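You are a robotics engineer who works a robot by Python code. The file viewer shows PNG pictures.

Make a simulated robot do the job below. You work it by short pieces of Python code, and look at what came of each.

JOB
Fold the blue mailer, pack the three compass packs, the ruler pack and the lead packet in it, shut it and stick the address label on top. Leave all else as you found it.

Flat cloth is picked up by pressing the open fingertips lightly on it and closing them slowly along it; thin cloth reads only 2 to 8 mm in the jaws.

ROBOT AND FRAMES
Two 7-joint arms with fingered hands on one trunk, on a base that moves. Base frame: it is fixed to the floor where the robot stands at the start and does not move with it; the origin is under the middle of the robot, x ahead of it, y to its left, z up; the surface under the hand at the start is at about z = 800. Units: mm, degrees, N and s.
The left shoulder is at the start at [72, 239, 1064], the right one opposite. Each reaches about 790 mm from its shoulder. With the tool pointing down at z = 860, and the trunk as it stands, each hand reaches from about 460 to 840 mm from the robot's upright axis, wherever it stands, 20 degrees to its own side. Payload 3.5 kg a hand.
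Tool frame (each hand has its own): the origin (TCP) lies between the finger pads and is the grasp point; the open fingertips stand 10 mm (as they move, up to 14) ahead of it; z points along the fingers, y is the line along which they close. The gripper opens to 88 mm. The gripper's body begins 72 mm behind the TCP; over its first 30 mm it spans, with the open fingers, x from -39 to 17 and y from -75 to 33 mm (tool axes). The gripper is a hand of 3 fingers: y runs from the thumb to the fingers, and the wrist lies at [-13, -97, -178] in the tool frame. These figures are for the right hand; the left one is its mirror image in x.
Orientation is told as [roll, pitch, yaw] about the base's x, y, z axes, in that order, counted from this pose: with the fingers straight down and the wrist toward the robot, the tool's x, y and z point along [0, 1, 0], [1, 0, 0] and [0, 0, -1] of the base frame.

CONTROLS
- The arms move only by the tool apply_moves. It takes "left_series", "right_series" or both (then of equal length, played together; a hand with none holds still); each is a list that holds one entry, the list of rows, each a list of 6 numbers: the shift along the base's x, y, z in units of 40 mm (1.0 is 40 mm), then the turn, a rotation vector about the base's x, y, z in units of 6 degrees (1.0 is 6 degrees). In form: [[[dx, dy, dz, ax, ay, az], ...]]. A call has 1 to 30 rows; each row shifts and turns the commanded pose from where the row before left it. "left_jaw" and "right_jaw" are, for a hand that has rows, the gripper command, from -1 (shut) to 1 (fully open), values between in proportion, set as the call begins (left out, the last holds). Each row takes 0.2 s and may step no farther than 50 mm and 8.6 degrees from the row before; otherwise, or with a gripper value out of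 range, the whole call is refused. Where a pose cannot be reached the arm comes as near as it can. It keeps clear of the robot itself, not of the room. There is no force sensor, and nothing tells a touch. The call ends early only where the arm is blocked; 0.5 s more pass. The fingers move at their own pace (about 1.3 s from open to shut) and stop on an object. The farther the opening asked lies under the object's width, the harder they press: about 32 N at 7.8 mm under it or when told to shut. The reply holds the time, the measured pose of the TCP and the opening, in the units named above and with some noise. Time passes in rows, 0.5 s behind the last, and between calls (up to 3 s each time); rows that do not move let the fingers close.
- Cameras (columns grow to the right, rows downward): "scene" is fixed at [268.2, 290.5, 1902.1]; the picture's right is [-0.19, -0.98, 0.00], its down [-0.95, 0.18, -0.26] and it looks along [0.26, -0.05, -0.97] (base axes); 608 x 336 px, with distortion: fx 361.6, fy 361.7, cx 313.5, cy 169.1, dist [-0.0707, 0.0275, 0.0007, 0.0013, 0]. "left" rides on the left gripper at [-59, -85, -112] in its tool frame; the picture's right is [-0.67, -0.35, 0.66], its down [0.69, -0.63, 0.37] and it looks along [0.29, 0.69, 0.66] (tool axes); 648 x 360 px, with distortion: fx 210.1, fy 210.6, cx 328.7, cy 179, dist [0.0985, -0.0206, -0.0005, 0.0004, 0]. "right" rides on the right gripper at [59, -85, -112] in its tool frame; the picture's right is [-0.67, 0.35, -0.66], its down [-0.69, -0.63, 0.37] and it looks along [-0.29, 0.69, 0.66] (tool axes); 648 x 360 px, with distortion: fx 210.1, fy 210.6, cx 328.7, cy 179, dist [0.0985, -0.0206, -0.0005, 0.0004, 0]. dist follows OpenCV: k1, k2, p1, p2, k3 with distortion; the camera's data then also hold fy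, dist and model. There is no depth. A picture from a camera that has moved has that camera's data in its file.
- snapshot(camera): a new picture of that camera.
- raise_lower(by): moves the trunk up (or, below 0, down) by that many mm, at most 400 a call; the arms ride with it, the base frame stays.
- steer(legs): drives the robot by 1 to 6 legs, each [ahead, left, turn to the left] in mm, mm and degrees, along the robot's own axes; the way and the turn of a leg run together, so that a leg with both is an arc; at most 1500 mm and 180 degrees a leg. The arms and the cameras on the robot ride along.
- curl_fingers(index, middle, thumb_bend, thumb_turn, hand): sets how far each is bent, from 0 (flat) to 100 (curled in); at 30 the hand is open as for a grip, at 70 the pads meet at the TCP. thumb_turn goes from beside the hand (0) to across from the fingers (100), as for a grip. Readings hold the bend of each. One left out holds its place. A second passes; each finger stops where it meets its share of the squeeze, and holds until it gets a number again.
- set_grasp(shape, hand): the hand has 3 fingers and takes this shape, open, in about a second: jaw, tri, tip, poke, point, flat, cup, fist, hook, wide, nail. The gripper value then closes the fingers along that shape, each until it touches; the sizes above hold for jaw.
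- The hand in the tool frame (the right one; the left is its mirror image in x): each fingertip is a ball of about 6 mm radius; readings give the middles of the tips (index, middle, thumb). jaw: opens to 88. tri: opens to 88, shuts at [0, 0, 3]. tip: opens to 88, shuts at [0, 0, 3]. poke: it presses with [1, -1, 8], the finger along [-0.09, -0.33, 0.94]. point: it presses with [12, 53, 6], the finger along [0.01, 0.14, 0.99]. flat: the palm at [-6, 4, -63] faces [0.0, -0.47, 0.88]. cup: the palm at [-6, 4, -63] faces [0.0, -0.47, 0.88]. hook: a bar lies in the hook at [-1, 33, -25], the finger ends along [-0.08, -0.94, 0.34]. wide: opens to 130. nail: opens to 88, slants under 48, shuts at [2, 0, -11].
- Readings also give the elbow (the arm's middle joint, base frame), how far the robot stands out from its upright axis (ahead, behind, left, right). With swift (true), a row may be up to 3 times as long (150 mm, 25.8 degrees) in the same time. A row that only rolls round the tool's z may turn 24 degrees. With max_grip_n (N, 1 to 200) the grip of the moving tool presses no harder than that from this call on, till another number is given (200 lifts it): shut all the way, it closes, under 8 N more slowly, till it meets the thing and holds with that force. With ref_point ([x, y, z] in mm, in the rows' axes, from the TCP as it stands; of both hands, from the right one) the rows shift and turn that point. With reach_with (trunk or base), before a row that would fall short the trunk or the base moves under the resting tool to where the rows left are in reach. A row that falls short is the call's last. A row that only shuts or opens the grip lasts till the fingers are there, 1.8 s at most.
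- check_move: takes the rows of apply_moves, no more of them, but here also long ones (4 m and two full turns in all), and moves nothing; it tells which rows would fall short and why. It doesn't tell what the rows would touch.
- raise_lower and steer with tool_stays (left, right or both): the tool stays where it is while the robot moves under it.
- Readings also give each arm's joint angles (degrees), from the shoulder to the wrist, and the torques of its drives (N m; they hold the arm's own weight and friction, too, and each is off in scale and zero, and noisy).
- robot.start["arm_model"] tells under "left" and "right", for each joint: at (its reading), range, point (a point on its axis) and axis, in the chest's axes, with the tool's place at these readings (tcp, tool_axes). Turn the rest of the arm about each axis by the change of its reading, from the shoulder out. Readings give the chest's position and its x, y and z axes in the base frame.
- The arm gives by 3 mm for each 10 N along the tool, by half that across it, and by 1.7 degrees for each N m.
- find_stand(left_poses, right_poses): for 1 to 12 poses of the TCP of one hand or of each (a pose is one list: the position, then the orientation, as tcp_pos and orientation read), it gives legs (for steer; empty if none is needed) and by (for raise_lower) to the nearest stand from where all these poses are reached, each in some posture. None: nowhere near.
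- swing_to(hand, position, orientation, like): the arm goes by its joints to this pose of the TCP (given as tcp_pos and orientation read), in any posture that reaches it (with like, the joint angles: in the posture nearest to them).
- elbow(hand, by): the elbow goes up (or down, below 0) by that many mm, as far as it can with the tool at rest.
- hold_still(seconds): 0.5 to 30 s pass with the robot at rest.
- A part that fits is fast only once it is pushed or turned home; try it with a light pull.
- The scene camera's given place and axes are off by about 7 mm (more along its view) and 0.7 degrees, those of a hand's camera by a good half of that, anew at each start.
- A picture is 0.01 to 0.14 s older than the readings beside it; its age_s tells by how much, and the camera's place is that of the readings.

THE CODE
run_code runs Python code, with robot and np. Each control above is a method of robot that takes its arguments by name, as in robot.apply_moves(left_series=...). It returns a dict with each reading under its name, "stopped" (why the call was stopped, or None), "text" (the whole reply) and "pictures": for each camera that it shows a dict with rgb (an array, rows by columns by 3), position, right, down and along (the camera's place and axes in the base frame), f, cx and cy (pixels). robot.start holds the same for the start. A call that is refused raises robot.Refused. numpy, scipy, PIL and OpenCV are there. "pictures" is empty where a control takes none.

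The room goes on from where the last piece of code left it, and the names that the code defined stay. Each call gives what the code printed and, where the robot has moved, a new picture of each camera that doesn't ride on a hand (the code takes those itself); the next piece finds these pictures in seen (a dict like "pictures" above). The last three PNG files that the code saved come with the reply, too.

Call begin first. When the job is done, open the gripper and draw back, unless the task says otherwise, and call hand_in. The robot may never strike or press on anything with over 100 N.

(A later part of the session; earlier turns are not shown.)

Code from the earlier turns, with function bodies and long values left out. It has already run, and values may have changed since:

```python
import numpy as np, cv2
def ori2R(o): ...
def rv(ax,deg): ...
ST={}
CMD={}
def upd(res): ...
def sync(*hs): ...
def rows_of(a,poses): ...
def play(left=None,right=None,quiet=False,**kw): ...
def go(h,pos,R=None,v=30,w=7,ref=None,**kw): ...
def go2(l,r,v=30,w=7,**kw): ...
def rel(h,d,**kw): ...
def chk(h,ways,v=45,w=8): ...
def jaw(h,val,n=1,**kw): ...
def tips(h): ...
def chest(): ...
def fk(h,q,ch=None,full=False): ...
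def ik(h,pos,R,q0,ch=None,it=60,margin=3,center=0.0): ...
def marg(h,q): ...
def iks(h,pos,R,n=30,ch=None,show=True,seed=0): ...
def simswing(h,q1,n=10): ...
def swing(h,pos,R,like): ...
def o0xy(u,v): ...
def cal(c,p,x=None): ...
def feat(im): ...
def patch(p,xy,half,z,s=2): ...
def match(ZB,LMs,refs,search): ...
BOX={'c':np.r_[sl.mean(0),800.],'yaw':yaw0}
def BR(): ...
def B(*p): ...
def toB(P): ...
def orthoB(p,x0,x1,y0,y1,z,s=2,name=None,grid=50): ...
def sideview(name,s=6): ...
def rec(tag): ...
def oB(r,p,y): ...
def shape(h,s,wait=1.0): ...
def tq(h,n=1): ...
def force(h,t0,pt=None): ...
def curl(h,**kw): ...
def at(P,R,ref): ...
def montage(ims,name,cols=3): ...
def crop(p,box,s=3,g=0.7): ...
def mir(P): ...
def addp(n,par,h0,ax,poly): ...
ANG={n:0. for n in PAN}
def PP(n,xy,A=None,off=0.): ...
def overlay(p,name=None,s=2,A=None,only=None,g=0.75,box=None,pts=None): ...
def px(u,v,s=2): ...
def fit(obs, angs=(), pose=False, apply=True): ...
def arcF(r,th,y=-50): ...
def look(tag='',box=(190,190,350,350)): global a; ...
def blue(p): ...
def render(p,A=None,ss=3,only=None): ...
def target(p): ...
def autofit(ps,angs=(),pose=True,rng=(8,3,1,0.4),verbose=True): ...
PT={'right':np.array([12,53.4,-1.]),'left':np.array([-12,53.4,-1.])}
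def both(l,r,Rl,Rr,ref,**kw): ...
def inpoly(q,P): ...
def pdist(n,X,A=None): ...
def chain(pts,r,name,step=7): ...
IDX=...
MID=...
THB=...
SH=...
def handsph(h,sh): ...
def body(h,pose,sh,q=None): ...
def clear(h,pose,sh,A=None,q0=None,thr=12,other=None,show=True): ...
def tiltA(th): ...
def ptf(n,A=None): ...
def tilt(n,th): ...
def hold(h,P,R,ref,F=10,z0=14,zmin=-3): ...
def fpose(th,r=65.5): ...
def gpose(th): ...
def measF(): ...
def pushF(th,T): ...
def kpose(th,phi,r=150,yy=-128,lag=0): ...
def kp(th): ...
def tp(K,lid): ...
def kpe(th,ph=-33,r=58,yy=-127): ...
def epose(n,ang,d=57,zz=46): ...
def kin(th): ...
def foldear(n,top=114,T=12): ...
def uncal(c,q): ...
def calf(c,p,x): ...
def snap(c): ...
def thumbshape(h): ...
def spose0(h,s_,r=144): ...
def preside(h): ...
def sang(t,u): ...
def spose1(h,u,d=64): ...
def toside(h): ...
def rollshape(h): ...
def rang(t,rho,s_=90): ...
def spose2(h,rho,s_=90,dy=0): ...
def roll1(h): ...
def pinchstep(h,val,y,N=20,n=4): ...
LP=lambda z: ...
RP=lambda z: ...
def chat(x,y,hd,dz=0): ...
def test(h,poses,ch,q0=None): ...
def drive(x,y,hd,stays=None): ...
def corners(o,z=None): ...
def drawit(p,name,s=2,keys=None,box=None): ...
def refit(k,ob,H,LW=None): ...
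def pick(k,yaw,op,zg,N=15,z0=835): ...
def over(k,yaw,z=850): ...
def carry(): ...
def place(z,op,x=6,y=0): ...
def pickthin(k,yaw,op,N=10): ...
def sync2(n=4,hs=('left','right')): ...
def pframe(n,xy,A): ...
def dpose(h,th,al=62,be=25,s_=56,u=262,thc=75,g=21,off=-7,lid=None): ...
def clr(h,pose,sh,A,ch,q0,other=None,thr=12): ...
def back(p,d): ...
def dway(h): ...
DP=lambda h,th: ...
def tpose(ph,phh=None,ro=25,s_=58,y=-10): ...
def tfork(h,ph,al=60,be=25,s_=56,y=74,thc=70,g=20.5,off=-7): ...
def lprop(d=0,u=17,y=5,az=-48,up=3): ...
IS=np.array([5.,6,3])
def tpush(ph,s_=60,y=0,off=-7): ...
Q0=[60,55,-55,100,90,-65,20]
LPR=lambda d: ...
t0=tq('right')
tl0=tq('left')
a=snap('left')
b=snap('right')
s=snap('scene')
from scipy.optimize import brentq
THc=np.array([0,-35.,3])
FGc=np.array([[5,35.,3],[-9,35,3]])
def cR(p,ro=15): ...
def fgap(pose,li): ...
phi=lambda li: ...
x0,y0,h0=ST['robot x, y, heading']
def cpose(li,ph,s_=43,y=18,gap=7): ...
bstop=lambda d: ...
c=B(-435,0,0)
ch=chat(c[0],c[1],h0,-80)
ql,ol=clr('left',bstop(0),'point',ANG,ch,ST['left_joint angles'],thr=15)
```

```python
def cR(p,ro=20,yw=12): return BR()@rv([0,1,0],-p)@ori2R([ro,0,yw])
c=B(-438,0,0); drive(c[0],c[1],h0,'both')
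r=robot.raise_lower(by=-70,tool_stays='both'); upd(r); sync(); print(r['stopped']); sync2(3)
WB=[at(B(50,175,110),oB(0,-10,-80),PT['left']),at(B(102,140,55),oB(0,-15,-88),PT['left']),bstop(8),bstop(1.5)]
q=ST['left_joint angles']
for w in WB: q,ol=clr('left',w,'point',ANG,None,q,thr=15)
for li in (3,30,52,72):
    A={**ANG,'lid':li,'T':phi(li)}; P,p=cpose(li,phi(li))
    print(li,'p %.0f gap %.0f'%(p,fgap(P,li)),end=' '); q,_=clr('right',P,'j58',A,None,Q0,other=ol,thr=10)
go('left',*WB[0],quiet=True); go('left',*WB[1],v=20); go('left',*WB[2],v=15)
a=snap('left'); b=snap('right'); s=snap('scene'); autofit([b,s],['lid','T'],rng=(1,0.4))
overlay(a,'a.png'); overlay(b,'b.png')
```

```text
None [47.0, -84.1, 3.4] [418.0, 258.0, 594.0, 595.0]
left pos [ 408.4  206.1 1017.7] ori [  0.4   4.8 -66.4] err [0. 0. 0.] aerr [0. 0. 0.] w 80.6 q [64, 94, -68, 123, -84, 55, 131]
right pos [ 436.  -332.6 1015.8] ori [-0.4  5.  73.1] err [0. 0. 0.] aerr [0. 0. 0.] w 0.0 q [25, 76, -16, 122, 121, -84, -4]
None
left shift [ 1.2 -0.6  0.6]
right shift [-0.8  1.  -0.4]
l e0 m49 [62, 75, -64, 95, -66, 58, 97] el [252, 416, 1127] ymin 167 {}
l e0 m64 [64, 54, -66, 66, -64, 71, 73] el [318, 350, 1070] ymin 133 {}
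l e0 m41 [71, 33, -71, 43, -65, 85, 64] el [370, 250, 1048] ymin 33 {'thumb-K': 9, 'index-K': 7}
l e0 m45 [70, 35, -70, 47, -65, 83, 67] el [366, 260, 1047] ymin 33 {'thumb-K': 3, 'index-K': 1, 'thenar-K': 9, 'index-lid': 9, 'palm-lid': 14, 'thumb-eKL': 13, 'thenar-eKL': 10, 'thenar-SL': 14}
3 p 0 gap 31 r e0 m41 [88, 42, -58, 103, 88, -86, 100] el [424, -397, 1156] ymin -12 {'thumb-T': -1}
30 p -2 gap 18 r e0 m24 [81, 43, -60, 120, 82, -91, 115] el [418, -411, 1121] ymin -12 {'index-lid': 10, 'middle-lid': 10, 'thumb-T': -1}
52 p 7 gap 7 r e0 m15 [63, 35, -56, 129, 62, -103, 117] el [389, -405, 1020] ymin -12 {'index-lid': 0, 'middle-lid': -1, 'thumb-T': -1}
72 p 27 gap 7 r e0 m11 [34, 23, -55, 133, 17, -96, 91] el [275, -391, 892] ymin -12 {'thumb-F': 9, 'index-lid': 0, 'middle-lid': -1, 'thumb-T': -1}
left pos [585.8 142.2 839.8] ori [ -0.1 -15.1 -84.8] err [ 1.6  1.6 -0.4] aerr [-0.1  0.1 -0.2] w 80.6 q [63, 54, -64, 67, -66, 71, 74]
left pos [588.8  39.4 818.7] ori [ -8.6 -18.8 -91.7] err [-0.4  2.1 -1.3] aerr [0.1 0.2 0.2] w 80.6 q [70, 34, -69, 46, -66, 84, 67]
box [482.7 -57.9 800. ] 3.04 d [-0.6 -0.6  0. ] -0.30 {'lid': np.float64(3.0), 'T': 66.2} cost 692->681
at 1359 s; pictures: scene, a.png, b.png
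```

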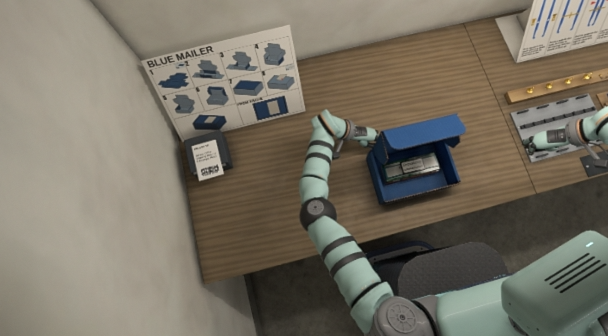

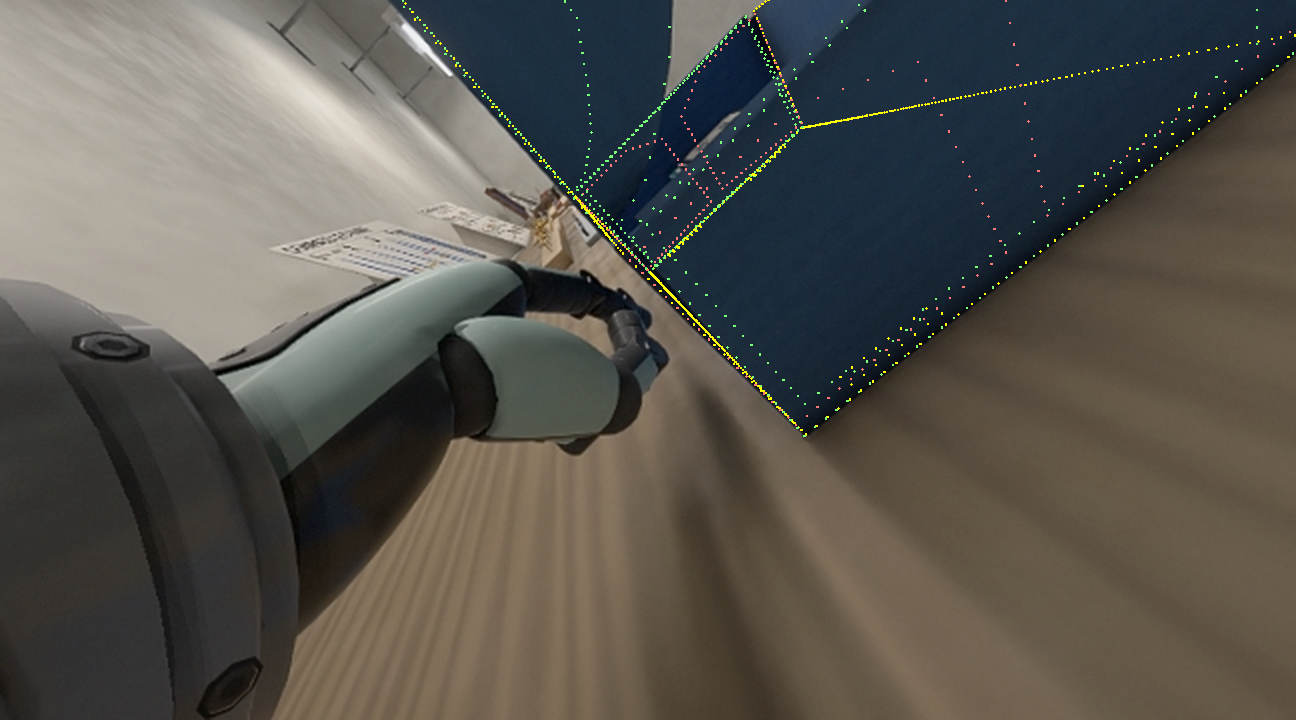

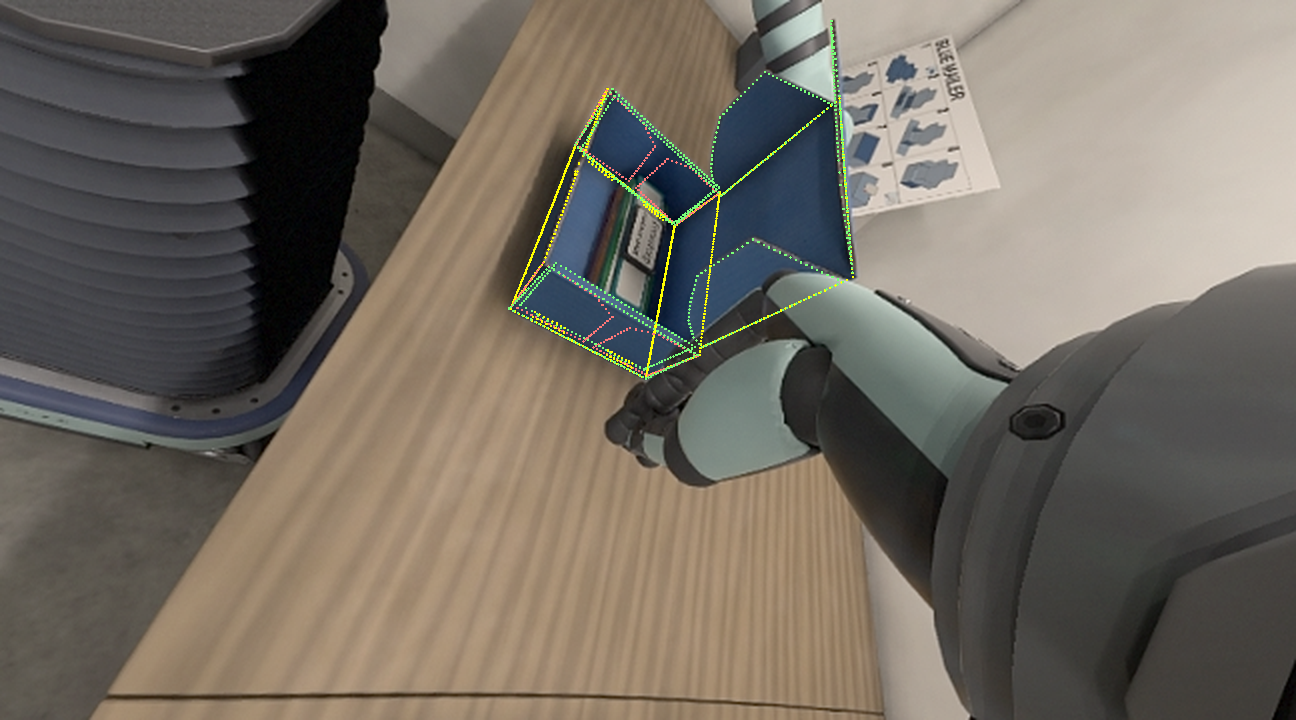

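```python
go('left',*bstop(0.5),v=3,quiet=True)
phi=lambda li:np.interp(li,[3,42,54,66,72],[66,85,103,104,101])
P0,_=cpose(3,64)
go('right',B(-10,-200,310),oB(10,0,55),right_jaw=0.32,max_grip_n=200,quiet=True)
go('right',P0[0]+[0,0,50],P0[1],quiet=True); go('right',P0[0]+[0,0,8],P0[1],v=12); print(ST['right_fingertips'])
e=np.array(ST['right_tcp_pos'])-CMD['right'][0]
if np.abs(e).max()>2.5: sync2(3,('right',))
t0=tq('right'); tl0=tq('left')
go('right',*P0,v=4,quiet=True)
play(right=[cpose(li,phi(li))[0] for li in np.arange(3,42.1,1.5)]); print(force('right',t0),force('left',tl0),ST['right_fingertips'])
A={**ANG,'lid':42,'T':85}
a=snap('left'); b=snap('right'); s=snap('scene')
overlay(a,'a.png',A=A); overlay(b,'b.png',A=A); overlay(s,'c.png',s=4,A=A,box=(320,80,520,240))
```

```text
right pos [ 563.2  -29.6 1065.1] ori [20.1  0.2 15. ] err [-0.4 -0.3 -1. ] aerr [ 0.   0.2 -0. ] w 62.0 q [89, 43, -56, 105, 90, -88, 102]
[[4.7, 34.5, 3.2], [-10.3, 35.4, 3.9], [0.3, -35.9, 2.8]]
right pos [464.4 -34.1 980.2] ori [21.1  4.7 15. ] err [-0.3  0.5  1. ] aerr [ 0.1  0.3 -0.1] w 62.6 q [81, 44, -64, 125, 81, -90, 121]
[-2.1 -0.9  4.7] [-0.1  0.2  0.2] [[4.7, 34.5, 3.2], [-10.3, 35.4, 3.9], [-1.2, -37.3, 3.6]]
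at 1373 s; pictures: scene, a.png, b.png, c.png
```

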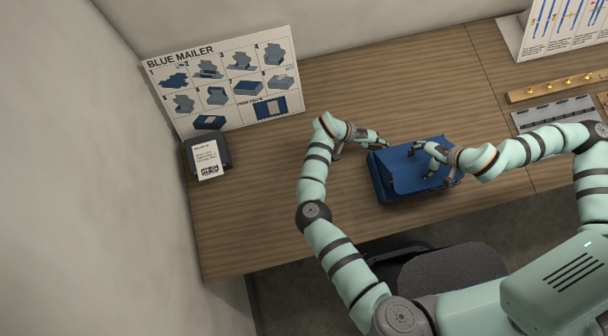

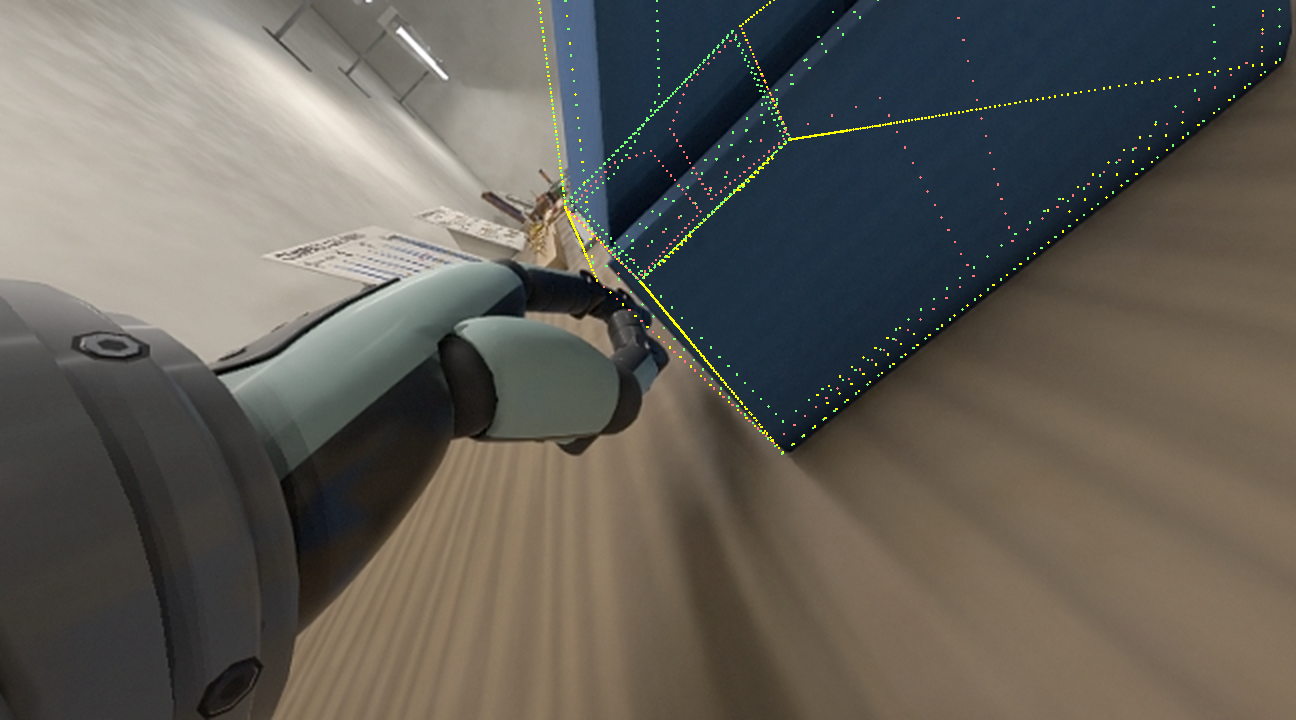

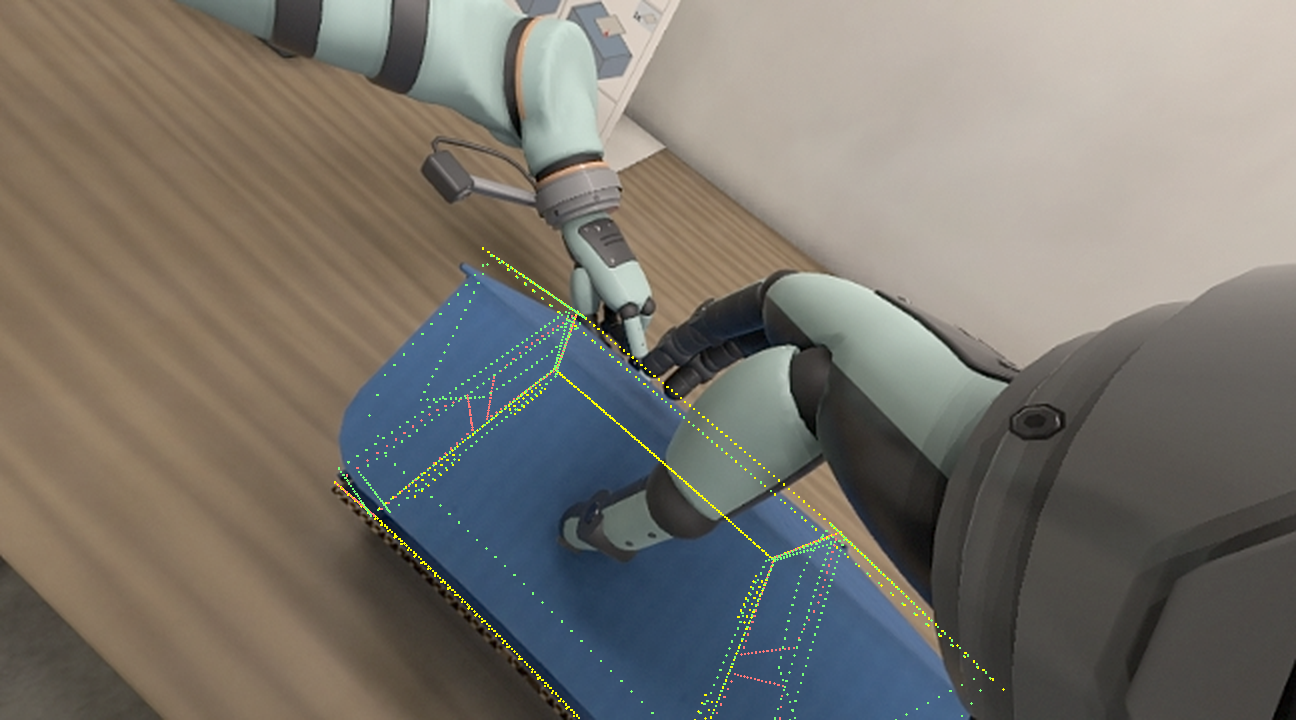

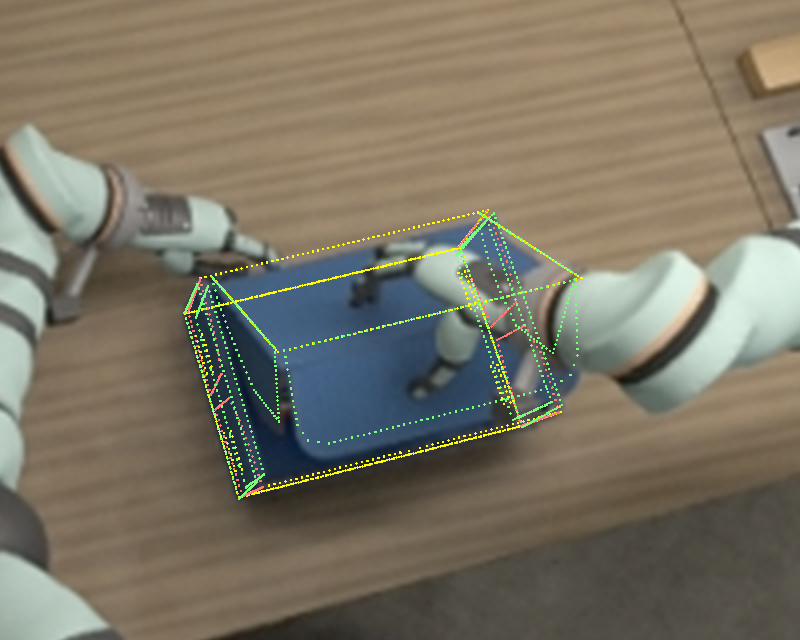

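```python
ANG['K']=91; ANG['lid']=38; ANG['T']=80
autofit([a,b,s],['K','lid','T'],pose=False,rng=(2,1,0.4))
autofit([a,b,s],['K','lid','T','F'],rng=(1,0.4))
overlay(a,'a.png'); overlay(b,'b.png'); overlay(s,'c.png',s=4,box=(320,80,520,240))
print(toB(tips('right')), toB(tips('left'))[0], PP('T',(381,0),{},0))
```

```text
box [482.7 -57.9 800. ] 3.04 d [0. 0. 0.] 0.00 {'K': 91.0, 'lid': 39.0, 'T': 81.4} cost 1440->1197
box [482.3 -56.9 800. ] 3.10 d [-0.4  1.   0. ] 0.06 {'K': 90.6, 'lid': 39.8, 'T': 82.4, 'F': 86.0} cost 1197->872
[[ 15.7  36.2 176.1]
 [ 18.9  22.9 170. ]
 [-53.4  16.2 179.5]] [87.  41.4 37.7] [-83.3   0.  153.9]
at 1373 s; pictures: a.png, b.png, c.png
```

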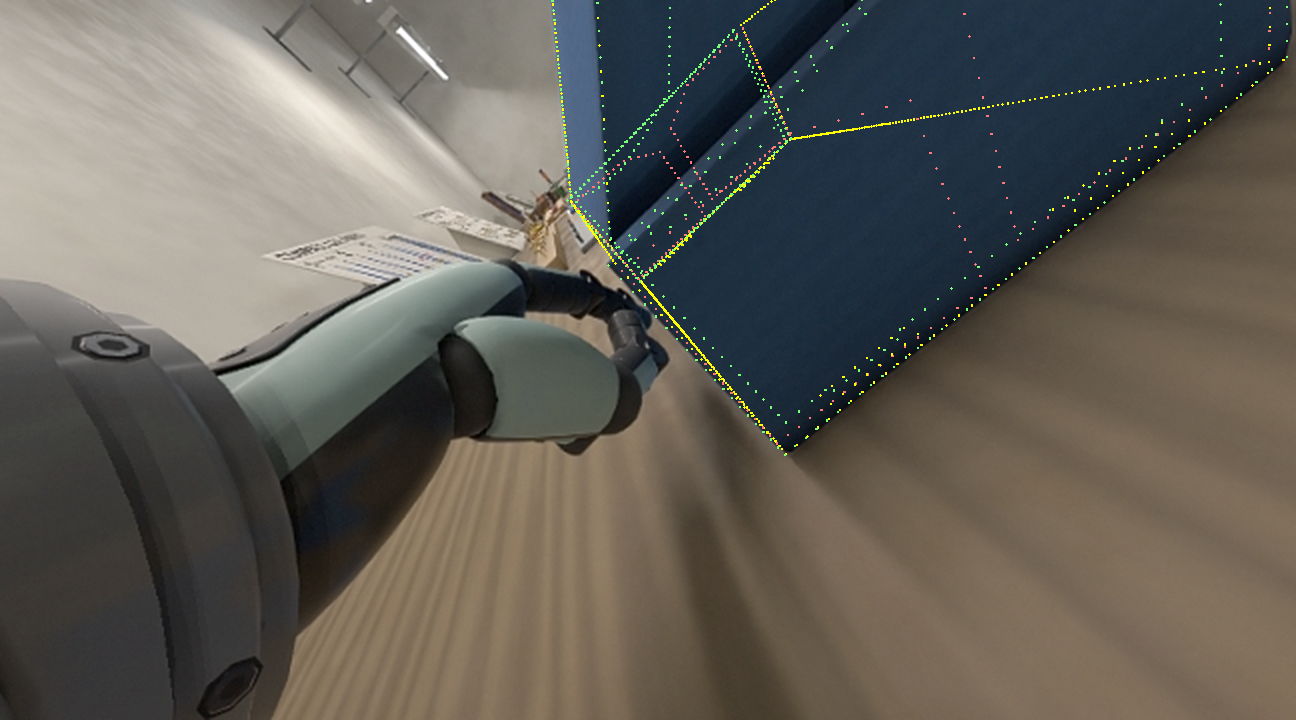

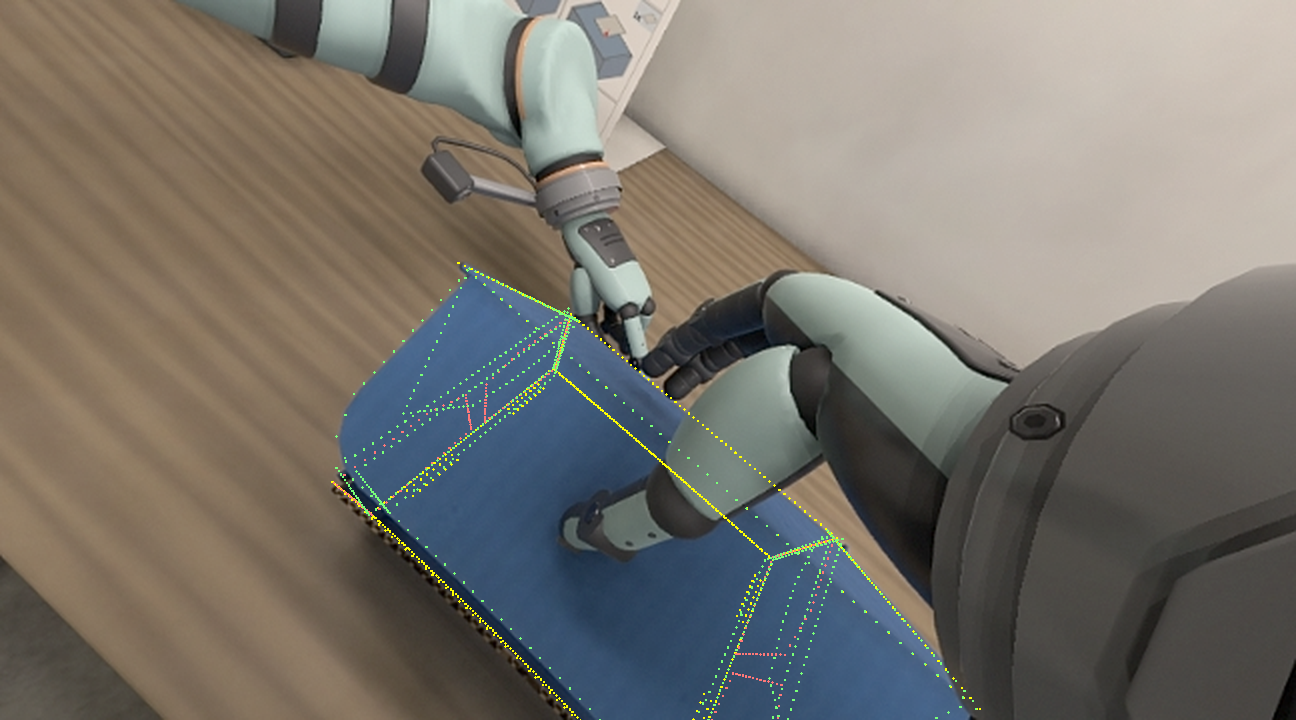

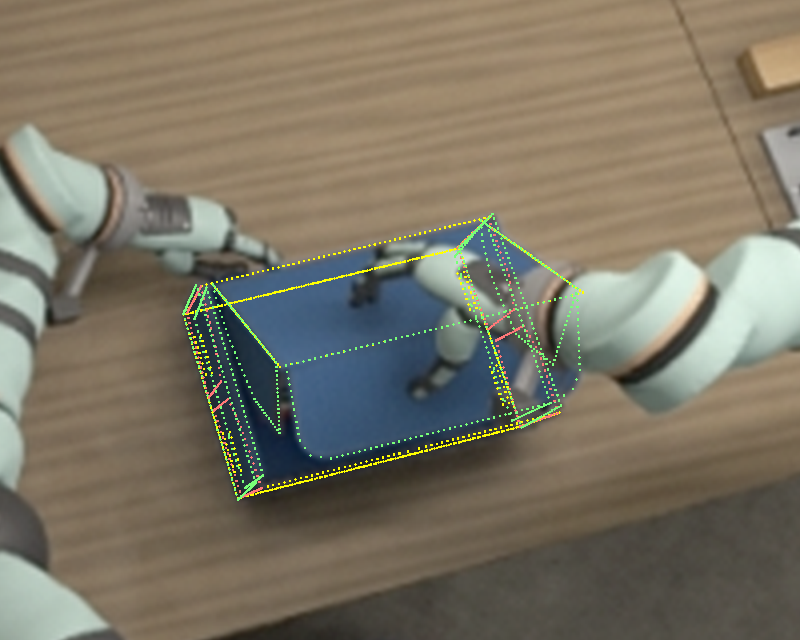

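```python
def cp2(li,ph,s_):
    P=B(PP('T',(306.7+s_,17),{'lid':li,'T':ph},-7))
    for pp in np.arange(50,-20,-.25):
        if fgap(at(P,cR(pp),THc),li)<=7.5: break
    return at(P,cR(pp),THc),pp
for li,ph,s_ in ((40,83,36),(49,100,39),(55,107,40),(63,108,40),(70,104,40)):
    A={**ANG,'lid':li,'T':ph}; P,p=cp2(li,ph,s_); print(li,ph,'p',p,'tip',PP('T',(381,0),A,0).round(0),toB(P[0]).round(0),end=' '); clr('right',P,'j58',A,None,ST['right_joint angles'],thr=10)
print(toB(CMD['right'][0]))
P,p=cp2(40.5,84,36); go('right',*P,v=3,w=2,quiet=True)
play(right=[cp2(*v)[0] for v in zip(np.linspace(41.3,49,10),np.linspace(85.5,100,10),np.linspace(36,39,10))]); print(force('right',t0),force('left',tl0),ST['right_fingertips'])
a=snap('left'); b=snap('right'); s=snap('scene')
ANG['lid']=49; ANG['T']=97
autofit([a,b,s],['K','lid','T'],rng=(2,1,0.4))
overlay(a,'a.png'); overlay(b,'b.png'); overlay(s,'c.png',s=4,box=(320,80,520,240))
print(toB(tips('right')), toB(tips('left'))[0], PP('T',(381,0),{},0))
```

```text
40 83 p -10.0 tip [-83.   0. 153.] [-21.  23. 177.] r e0 m22 [82, 44, -64, 122, 86, -88, 119] el [420, -415, 1124] ymin -12 {'index-lid': 1, 'middle-lid': -1, 'thumb-T': -1}
49 100 p 4.0 tip [-75.   0. 113.] [-29.  23. 152.] r e0 m14 [73, 41, -65, 130, 66, -97, 125] el [410, -413, 1072] ymin -12 {'index-lid': 1, 'middle-lid': -1, 'thumb-T': -1}
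55 107 p 10.75 tip [-70.   0.  94.] [-33.  23. 138.] r e0 m11 [66, 38, -65, 133, 54, -101, 124] el [397, -411, 1034] ymin -12 {'index-lid': 1, 'middle-lid': -1, 'thumb-T': -1}
63 108 p 18.75 tip [-69.   0.  73.] [-39.  23. 122.] r e0 m10 [58, 35, -67, 134, 39, -104, 121] el [375, -410, 993] ymin -12 {'index-lid': 1, 'middle-lid': 0, 'thumb-T': -1}
70 104 p 26.0 tip [-72.   0.  56.] [-46.  23. 108.] r e0 m9 [53, 34, -71, 135, 25, -103, 119] el [356, -412, 968] ymin -12 {'thumb-F': 5, 'index-lid': 1, 'middle-lid': -1, 'thumb-T': -1}
[-16.4  23.3 179.2]
right pos [450.8 -34.3 952.8] ori [19.2 -3.6 15. ] err [-0.9  1.   0.6] aerr [-0.   0.3 -0.1] w 58.5 q [77, 42, -68, 131, 66, -95, 127]
[-3.5 -0.2  3.9] [ 0.6 -0.   0.4] [[4.7, 34.5, 3.2], [-10.1, 35.3, 4.6], [0.1, -34.8, 3.4]]
box [486.3 -57.5 800. ] 2.02 d [ 4.  -0.6  0. ] -1.08 {'K': 89.8, 'lid': 51.8, 'T': 92.0} cost 5095->1900
[[ -2.3  37.6 153.5]
 [  1.9  24.6 147.4]
 [-68.6  17.9 147.4]] [82.3 44.1 37.9] [-84.2   0.  113.3]
at 1376 s; pictures: scene, a.png, b.png, c.png
```

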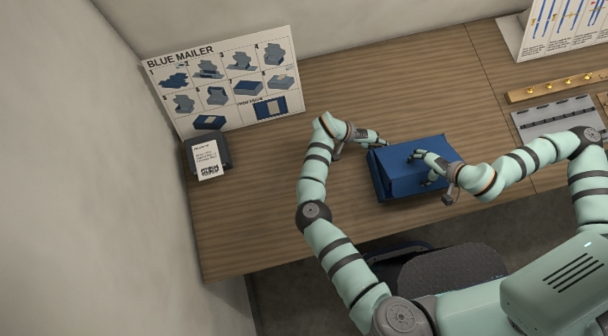

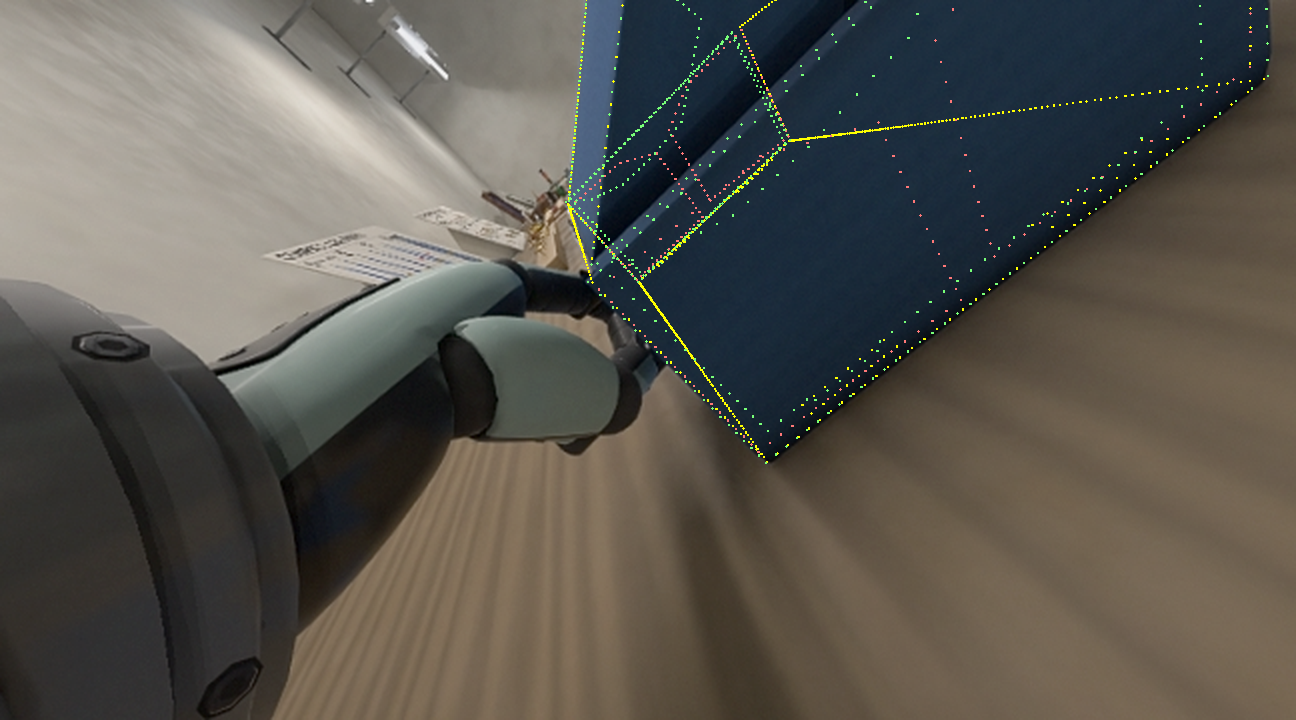

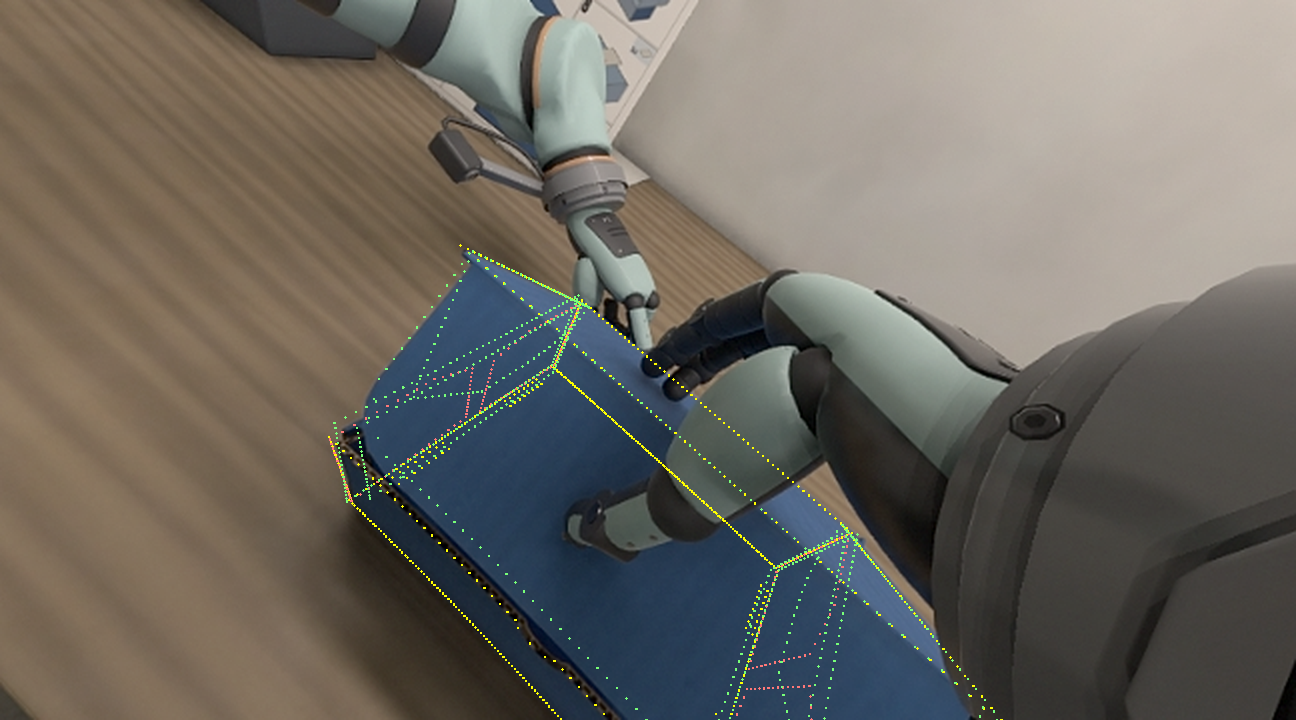

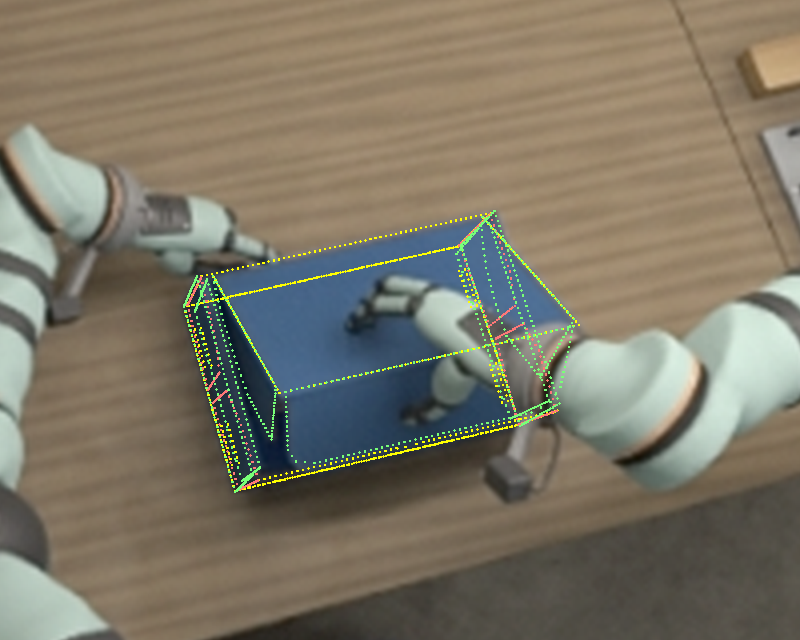

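```python
BOX['c']=B(-1,0,0)
P,p=cp2(52,95,38); print(toB(P[0])-toB(CMD['right'][0]),p)
seq=list(zip(np.linspace(52,55,7),np.linspace(95,108,7),np.linspace(38,39,7)))+list(zip(np.linspace(56.5,63,5),[109]*5,[39]*5))
play(right=[cp2(*v)[0] for v in seq]); f=force('right',t0); print(f,force('left',tl0),ST['right_fingertips'])
if f[2]<8:
    play(right=[cp2(*v)[0] for v in zip(np.linspace(64.3,69,4),np.linspace(108,103,4),[39]*4)]); print(force('right',t0))
    ANG['lid']=69; ANG['T']=100
else: ANG['lid']=63; ANG['T']=105
a=snap('left'); b=snap('right'); s=snap('scene')
overlay(a,'a.png'); overlay(b,'b.png'); overlay(s,'c.png',s=4,box=(320,80,520,240))
print(toB(tips('right')), toB(tips('left'))[0], PP('T',(381,0),{},0))
```

```text
[-0.1 -0.2 -1.7] 5.0
right pos [446.4 -35.8 924.5] ori [ 16.5 -15.9  14.8] err [-1.8 -0.2  1.1] aerr [-0.   0.5  0.3] w 59.3 q [70, 39, -75, 134, 45, -102, 132]
[-1.1  2.8 -1. ] [1.7 0.  0.1] [[4.7, 34.5, 3.2], [-10.1, 35.3, 4.6], [0.1, -34.8, 3.4]]
right pos [439.5 -36.7 913.8] ori [ 14.9 -22.5  15.2] err [-0.7 -0.8  1.2] aerr [-0.1  0.2  0.2] w 58.6 q [66, 37, -79, 135, 34, -106, 133]
[ 2.8  4.4 -4. ]
[[-14.6  35.1 125.3]
 [ -8.8  22.1 120.8]
 [-75.4  16.3  97.5]] [84.3 42.6 37.1] [-76.9   0.   61.2]
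at 1380 s; pictures: scene, a.png, b.png, c.png
```

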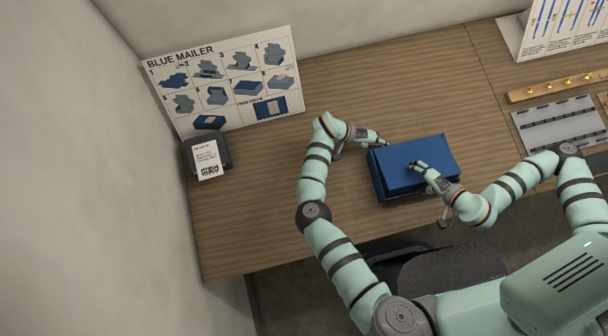

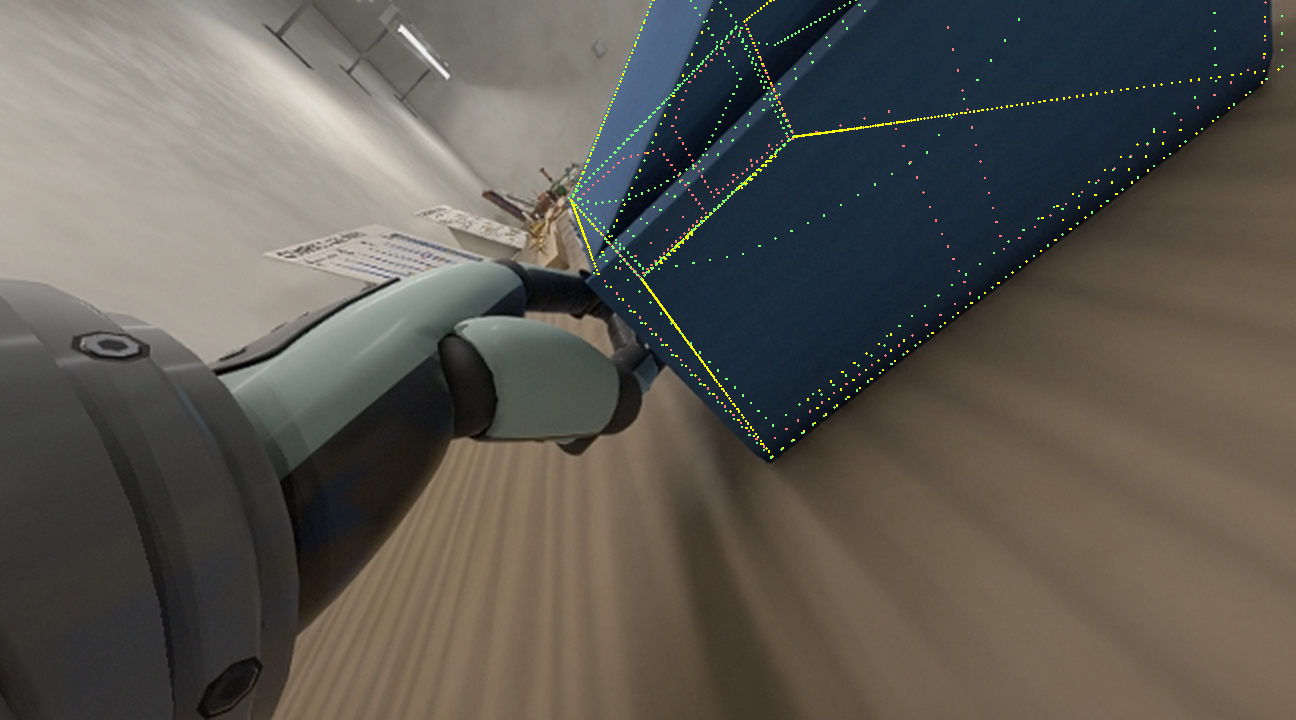

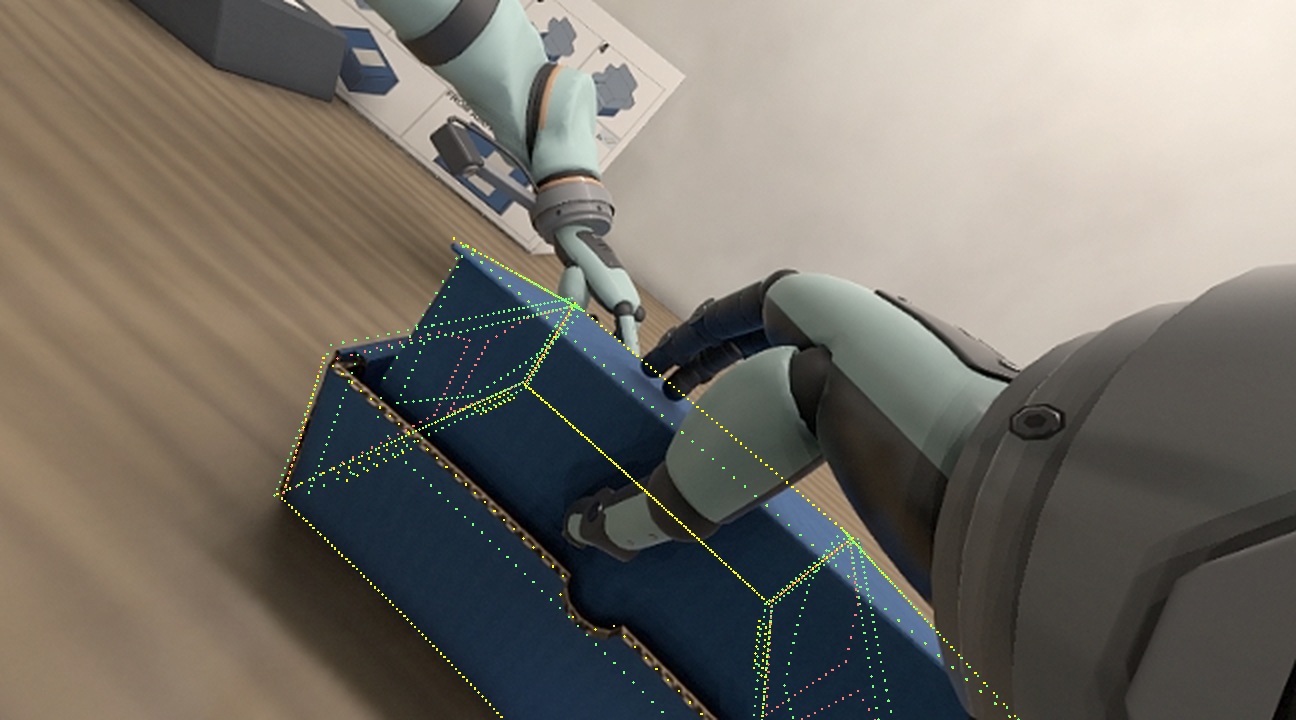

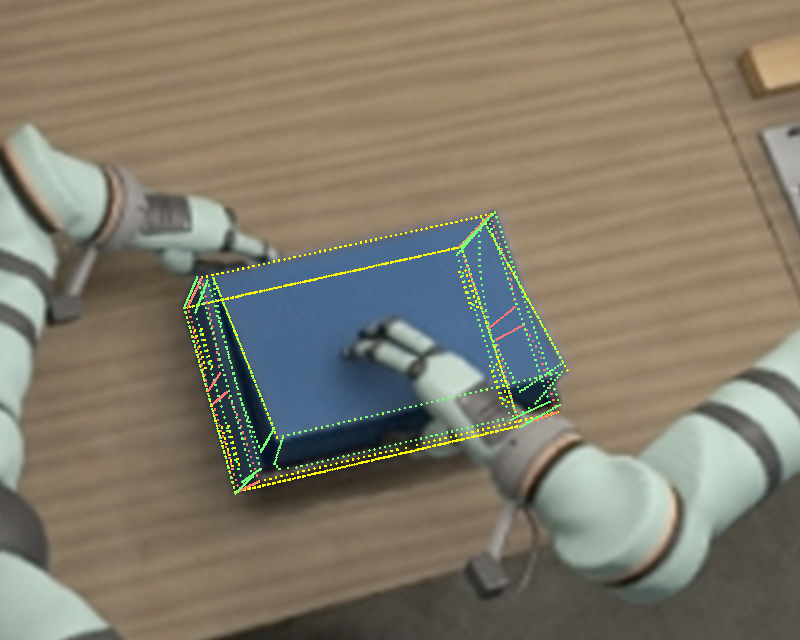

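```python
curl('right',thumb_bend=22); print(ST['right_bend'],ST['right_fingertips'],toB(tips('right')).round(1))
MF=np.array([-9,35.,3.5])
def lpose(li,p,u=95,y=22): return at(B(PP('lid',(156.3+u,y),{'lid':li},-7)),cR(p),MF)
P=lpose(69,26); print(toB(P[0])-toB(CMD['right'][0]))
seq=list(zip(np.linspace(69.5,73,6),np.linspace(24,10,6)))+list(zip(np.linspace(74.5,87,10),np.linspace(9,6,10)))
play(right=[lpose(*v) for v in seq]); print(force('right',t0),toB(tips('right')).round(1))
ANG['lid']=87; ANG['T']=89
a=snap('left'); b=snap('right'); s=snap('scene')
overlay(a,'a.png'); overlay(b,'b.png'); overlay(s,'c.png',s=4,box=(320,80,520,240))
```

```text
right [43.0, 44.0, 27.0, 99.0] [[4.7, 34.5, 3.2], [-10.1, 35.3, 4.6], [-2.0, -55.8, -0.6]]
[43.0, 44.0, 27.0, 99.0] [[4.7, 34.5, 3.2], [-10.1, 35.3, 4.6], [-2.0, -55.8, -0.6]] [[-14.   36.7 124. ]
 [ -8.2  23.7 119.5]
 [-94.3  10.2  91.2]]
[ 1.2 -1.4 -2. ]
right pos [432.7 -38.1 895.6] ori [18.8 -5.9 14.2] err [ 1.  -0.5  1.1] aerr [ 0.1 -0.   0.1] w 76.1 q [67, 39, -74, 132, 51, -96, 130]
[2.4 0.8 0.2] [[ -19.4   33.9   97.6]
 [ -14.5   22.    92.8]
 [-104.9    7.8   90.2]]
at 1385 s; pictures: scene, a.png, b.png, c.png
```

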